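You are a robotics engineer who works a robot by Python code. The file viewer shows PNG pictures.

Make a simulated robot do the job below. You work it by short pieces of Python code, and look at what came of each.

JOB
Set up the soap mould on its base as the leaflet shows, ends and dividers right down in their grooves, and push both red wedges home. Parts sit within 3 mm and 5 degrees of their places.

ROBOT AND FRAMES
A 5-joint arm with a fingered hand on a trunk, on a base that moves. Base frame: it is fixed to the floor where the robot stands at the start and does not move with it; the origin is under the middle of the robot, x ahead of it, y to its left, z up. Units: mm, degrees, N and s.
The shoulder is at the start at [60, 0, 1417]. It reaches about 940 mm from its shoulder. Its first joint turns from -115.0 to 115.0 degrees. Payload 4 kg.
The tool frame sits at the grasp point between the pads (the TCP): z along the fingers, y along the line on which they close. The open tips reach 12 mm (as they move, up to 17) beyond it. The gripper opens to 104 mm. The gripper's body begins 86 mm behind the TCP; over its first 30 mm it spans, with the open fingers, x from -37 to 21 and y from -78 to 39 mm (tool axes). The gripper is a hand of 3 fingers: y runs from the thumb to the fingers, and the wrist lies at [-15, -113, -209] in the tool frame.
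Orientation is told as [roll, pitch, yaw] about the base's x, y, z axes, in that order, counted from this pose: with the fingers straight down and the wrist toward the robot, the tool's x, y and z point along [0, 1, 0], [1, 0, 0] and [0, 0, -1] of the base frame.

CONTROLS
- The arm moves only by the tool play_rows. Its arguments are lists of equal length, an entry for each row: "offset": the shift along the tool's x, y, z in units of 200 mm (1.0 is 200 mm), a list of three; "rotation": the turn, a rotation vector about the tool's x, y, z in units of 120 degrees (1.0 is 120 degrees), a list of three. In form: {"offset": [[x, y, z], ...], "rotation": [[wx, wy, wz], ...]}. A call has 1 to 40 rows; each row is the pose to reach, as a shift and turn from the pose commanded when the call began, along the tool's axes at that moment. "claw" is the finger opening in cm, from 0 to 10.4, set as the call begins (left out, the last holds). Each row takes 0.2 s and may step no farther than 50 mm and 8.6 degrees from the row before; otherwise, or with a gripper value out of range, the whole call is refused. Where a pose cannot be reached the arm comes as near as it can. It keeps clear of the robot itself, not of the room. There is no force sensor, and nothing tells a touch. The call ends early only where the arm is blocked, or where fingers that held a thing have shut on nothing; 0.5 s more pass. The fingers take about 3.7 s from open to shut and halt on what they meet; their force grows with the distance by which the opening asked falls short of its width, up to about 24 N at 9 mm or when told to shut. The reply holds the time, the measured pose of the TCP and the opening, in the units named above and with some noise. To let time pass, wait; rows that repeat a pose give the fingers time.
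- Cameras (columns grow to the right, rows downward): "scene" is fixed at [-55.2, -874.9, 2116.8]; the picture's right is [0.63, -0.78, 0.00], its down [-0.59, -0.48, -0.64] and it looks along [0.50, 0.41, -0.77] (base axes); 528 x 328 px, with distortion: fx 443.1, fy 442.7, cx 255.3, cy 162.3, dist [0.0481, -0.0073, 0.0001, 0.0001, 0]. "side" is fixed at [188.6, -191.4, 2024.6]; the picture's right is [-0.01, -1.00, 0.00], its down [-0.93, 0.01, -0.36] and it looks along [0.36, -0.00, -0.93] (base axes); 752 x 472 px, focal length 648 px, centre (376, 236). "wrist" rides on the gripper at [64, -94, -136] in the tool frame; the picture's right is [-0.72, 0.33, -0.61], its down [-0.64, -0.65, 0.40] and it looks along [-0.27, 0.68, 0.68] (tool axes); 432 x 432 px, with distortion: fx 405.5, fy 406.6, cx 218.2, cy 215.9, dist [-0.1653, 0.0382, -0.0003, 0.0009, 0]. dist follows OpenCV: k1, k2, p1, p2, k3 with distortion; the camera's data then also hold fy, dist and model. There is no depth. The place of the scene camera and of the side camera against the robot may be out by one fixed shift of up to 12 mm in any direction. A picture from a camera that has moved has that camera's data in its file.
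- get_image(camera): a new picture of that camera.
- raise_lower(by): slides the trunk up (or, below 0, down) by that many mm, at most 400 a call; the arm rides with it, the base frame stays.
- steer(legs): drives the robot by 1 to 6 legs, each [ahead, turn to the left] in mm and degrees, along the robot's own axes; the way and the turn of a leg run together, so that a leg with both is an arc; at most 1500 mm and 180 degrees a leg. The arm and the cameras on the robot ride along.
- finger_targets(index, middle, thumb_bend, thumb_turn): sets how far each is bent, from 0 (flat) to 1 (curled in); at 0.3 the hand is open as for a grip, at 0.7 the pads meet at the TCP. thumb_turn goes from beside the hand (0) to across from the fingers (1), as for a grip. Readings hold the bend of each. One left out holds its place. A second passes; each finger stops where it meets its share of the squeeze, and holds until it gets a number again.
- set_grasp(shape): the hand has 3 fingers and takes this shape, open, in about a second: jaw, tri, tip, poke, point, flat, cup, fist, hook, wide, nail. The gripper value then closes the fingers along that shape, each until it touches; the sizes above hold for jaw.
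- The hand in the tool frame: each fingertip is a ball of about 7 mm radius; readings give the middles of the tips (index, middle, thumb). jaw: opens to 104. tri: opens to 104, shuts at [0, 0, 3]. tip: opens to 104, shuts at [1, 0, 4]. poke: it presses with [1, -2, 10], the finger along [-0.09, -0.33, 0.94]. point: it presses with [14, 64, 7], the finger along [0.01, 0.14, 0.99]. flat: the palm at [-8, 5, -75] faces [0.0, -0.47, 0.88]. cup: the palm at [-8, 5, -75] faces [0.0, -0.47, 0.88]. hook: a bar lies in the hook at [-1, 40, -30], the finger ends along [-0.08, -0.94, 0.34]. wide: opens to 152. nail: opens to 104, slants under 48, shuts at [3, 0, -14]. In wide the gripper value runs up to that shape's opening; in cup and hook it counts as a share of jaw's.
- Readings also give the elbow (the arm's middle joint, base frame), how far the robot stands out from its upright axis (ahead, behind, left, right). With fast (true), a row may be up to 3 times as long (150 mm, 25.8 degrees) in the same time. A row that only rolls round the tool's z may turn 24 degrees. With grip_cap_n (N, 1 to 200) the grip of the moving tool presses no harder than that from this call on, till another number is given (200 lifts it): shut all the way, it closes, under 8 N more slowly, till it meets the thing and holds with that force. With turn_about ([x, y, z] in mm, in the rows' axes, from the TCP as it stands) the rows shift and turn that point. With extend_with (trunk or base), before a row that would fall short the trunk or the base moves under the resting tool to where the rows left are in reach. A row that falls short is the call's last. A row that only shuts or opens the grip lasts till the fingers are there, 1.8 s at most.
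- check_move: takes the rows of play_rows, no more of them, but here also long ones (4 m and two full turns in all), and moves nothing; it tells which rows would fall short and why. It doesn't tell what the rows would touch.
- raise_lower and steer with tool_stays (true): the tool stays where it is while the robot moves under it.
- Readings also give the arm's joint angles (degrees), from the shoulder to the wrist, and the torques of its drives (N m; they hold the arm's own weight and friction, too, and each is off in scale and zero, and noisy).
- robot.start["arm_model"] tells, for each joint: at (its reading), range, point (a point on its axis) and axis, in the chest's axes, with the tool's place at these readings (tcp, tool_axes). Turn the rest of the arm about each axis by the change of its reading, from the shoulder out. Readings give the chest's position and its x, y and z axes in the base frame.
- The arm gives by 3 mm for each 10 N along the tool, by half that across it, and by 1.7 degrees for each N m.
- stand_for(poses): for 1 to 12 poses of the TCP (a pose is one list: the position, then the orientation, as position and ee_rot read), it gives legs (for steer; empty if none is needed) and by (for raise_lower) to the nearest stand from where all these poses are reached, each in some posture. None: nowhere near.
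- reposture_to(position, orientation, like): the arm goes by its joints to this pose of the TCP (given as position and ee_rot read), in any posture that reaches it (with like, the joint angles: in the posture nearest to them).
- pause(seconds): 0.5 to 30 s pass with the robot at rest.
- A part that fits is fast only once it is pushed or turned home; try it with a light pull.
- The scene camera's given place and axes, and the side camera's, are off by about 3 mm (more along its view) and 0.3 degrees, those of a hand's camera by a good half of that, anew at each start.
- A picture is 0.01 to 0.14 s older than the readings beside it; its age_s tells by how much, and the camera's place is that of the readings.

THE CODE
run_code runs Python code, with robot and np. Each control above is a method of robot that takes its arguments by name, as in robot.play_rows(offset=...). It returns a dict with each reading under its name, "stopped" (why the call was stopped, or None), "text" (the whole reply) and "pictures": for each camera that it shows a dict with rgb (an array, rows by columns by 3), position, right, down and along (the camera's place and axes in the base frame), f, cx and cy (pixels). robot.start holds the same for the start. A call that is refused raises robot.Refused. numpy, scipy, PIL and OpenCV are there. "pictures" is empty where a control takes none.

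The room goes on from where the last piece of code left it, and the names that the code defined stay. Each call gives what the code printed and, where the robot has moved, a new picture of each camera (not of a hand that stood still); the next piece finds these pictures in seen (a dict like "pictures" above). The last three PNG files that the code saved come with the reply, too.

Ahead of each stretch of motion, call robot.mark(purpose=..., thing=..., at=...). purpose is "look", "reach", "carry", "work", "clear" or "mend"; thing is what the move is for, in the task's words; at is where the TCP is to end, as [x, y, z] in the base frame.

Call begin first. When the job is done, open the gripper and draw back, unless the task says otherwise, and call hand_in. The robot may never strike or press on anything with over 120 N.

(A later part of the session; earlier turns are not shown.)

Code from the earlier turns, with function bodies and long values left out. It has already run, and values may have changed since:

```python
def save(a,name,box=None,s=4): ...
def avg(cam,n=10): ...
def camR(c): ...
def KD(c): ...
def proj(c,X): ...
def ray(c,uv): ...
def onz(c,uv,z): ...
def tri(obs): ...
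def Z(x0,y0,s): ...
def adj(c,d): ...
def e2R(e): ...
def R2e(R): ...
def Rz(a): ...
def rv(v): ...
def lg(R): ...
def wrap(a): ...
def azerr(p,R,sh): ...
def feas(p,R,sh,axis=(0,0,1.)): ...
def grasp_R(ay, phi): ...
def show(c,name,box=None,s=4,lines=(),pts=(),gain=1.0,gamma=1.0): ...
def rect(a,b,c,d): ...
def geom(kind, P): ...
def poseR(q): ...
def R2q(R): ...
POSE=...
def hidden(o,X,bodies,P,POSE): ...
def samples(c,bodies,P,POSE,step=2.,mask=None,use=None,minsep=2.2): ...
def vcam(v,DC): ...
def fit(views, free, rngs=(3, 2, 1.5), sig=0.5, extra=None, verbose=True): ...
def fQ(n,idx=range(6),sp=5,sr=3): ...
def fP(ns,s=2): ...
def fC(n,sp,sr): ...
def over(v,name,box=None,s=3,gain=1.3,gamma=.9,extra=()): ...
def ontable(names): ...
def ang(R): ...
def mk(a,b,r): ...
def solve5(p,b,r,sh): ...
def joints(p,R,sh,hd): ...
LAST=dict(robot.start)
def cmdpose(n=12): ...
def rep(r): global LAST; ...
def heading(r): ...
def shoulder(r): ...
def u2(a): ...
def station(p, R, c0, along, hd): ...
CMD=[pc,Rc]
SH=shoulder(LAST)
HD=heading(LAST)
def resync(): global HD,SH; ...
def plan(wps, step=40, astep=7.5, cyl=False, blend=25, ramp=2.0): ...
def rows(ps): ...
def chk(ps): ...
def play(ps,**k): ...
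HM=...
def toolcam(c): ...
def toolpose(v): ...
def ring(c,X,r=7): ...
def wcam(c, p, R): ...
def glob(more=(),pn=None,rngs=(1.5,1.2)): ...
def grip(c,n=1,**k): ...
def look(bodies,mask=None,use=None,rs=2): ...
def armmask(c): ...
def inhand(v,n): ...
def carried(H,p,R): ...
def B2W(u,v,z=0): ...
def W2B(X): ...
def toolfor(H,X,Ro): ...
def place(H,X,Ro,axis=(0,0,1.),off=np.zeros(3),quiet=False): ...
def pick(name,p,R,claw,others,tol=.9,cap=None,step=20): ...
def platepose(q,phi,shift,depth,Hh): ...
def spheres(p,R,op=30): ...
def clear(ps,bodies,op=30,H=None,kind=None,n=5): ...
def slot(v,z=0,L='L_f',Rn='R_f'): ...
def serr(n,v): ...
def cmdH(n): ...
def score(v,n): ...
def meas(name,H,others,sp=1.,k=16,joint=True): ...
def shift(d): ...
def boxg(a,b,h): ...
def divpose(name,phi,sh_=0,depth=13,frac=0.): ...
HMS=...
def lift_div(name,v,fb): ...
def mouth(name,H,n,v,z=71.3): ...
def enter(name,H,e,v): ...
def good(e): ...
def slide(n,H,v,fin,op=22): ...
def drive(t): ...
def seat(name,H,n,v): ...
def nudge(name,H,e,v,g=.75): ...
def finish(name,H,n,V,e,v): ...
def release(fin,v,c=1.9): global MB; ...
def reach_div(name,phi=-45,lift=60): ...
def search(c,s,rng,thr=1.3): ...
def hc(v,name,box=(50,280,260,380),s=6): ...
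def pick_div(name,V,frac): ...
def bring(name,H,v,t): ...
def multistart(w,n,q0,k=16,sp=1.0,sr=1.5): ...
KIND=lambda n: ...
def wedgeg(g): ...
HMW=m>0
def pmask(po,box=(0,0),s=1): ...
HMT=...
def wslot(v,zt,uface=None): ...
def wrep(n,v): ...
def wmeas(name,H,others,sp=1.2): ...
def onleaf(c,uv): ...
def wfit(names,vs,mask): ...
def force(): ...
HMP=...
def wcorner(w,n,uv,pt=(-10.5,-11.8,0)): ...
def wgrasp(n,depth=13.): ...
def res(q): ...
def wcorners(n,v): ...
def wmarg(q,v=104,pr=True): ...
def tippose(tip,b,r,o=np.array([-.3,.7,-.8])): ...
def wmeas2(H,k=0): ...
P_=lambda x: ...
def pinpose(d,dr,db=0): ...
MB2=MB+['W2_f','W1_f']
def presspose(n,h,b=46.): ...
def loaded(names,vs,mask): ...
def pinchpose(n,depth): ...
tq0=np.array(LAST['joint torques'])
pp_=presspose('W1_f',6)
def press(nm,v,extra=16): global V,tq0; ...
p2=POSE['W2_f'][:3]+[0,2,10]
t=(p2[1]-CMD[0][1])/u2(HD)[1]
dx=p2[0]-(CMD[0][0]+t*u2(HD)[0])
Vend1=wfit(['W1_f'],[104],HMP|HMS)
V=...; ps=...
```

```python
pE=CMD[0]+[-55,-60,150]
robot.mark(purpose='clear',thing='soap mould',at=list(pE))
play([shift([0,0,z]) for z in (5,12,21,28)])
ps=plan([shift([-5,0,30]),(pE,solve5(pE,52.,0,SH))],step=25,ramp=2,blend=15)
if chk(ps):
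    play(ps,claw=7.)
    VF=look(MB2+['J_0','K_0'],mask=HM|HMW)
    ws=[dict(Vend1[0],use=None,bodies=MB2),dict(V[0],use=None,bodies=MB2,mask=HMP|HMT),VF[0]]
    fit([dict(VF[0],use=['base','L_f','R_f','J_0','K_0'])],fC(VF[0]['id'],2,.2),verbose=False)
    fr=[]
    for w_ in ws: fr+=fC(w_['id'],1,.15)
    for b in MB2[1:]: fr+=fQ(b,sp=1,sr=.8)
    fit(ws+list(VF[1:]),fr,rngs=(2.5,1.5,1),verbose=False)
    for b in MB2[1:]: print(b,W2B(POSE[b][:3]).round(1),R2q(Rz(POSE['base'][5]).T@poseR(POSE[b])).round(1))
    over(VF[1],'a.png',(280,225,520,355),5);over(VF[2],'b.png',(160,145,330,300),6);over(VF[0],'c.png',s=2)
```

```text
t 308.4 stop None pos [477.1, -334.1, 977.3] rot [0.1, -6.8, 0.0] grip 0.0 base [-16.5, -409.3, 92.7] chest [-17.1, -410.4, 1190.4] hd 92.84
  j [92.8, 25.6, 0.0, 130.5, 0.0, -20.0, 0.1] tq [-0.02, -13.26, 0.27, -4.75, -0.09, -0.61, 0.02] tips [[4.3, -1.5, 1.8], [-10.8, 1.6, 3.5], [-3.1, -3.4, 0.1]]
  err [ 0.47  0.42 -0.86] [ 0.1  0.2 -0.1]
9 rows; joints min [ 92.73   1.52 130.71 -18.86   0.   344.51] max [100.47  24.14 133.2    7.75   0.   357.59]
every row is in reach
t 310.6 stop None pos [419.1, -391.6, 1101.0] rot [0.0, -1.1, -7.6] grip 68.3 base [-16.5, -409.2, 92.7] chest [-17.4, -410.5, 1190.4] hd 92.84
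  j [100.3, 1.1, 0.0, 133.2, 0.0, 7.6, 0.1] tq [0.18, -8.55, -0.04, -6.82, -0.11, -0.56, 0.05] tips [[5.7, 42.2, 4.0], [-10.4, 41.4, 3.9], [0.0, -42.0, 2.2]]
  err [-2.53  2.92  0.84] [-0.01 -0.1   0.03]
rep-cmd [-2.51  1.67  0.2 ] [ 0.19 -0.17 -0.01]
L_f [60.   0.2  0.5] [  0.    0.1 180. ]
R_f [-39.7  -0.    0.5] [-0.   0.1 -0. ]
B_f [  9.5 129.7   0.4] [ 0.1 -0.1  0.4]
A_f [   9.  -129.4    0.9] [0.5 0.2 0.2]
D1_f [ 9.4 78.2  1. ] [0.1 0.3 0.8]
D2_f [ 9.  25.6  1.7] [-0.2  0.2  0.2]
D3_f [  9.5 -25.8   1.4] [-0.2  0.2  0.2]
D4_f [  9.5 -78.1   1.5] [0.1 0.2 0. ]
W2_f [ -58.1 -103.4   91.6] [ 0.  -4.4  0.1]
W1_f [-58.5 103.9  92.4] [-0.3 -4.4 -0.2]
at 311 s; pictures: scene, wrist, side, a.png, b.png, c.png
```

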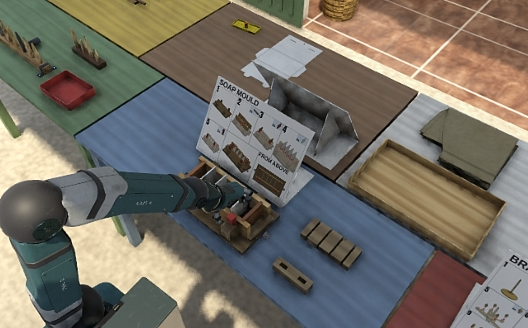

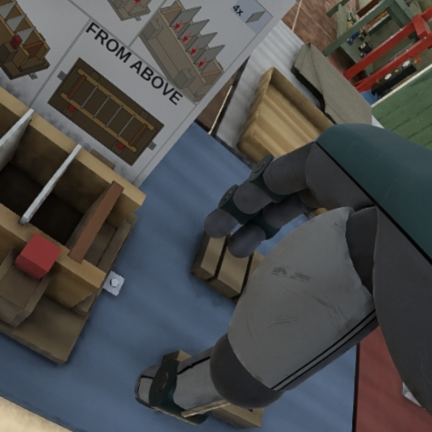

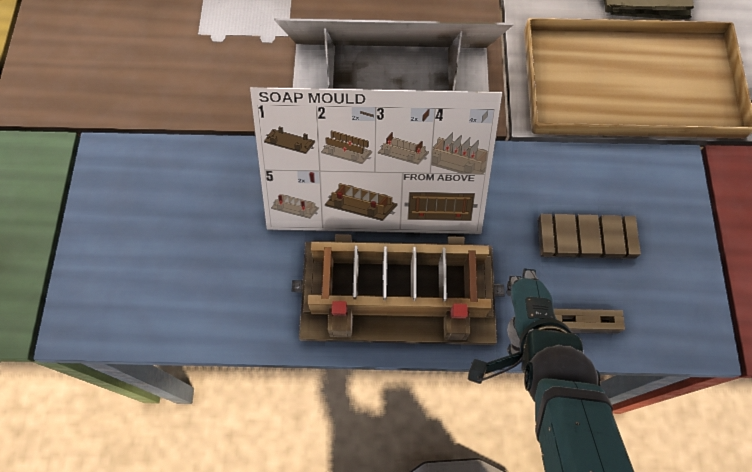

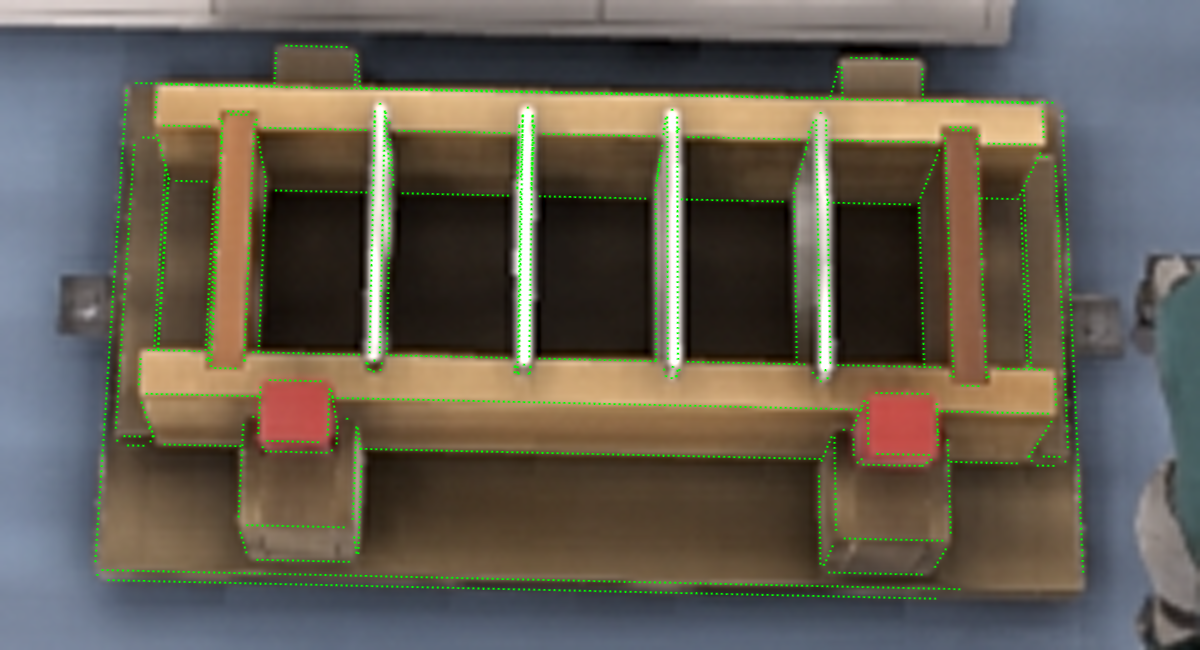

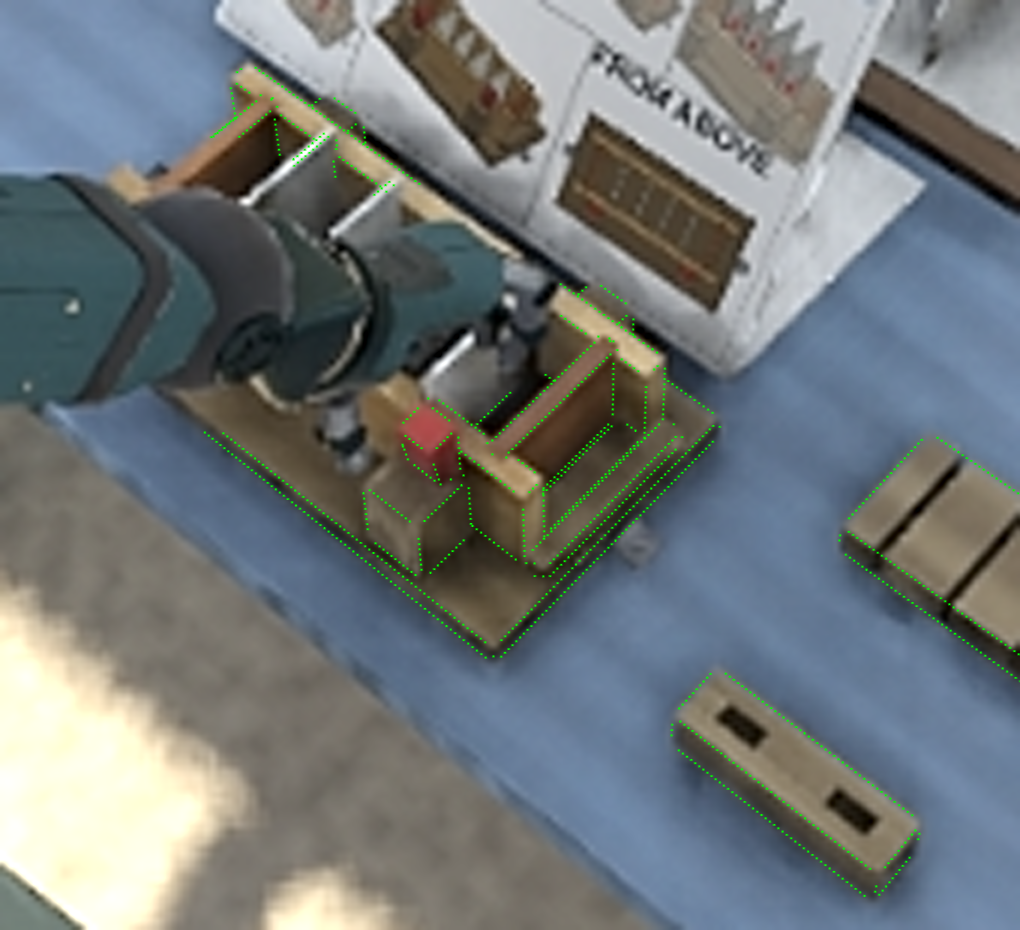

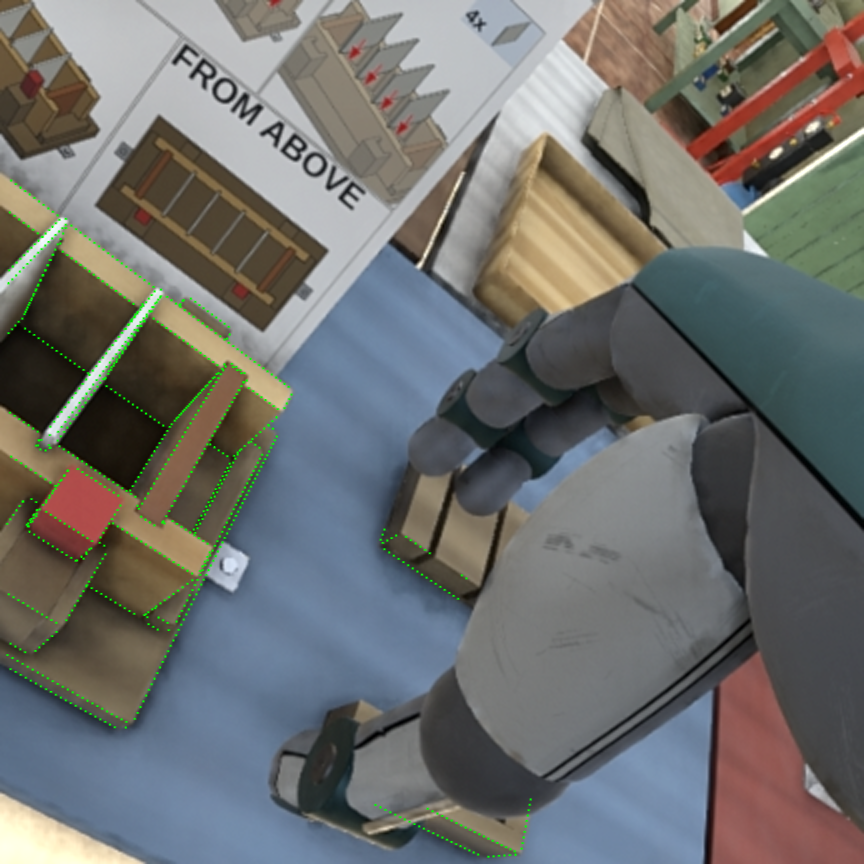

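Request:
hand_in()

```text
Handed in.
```

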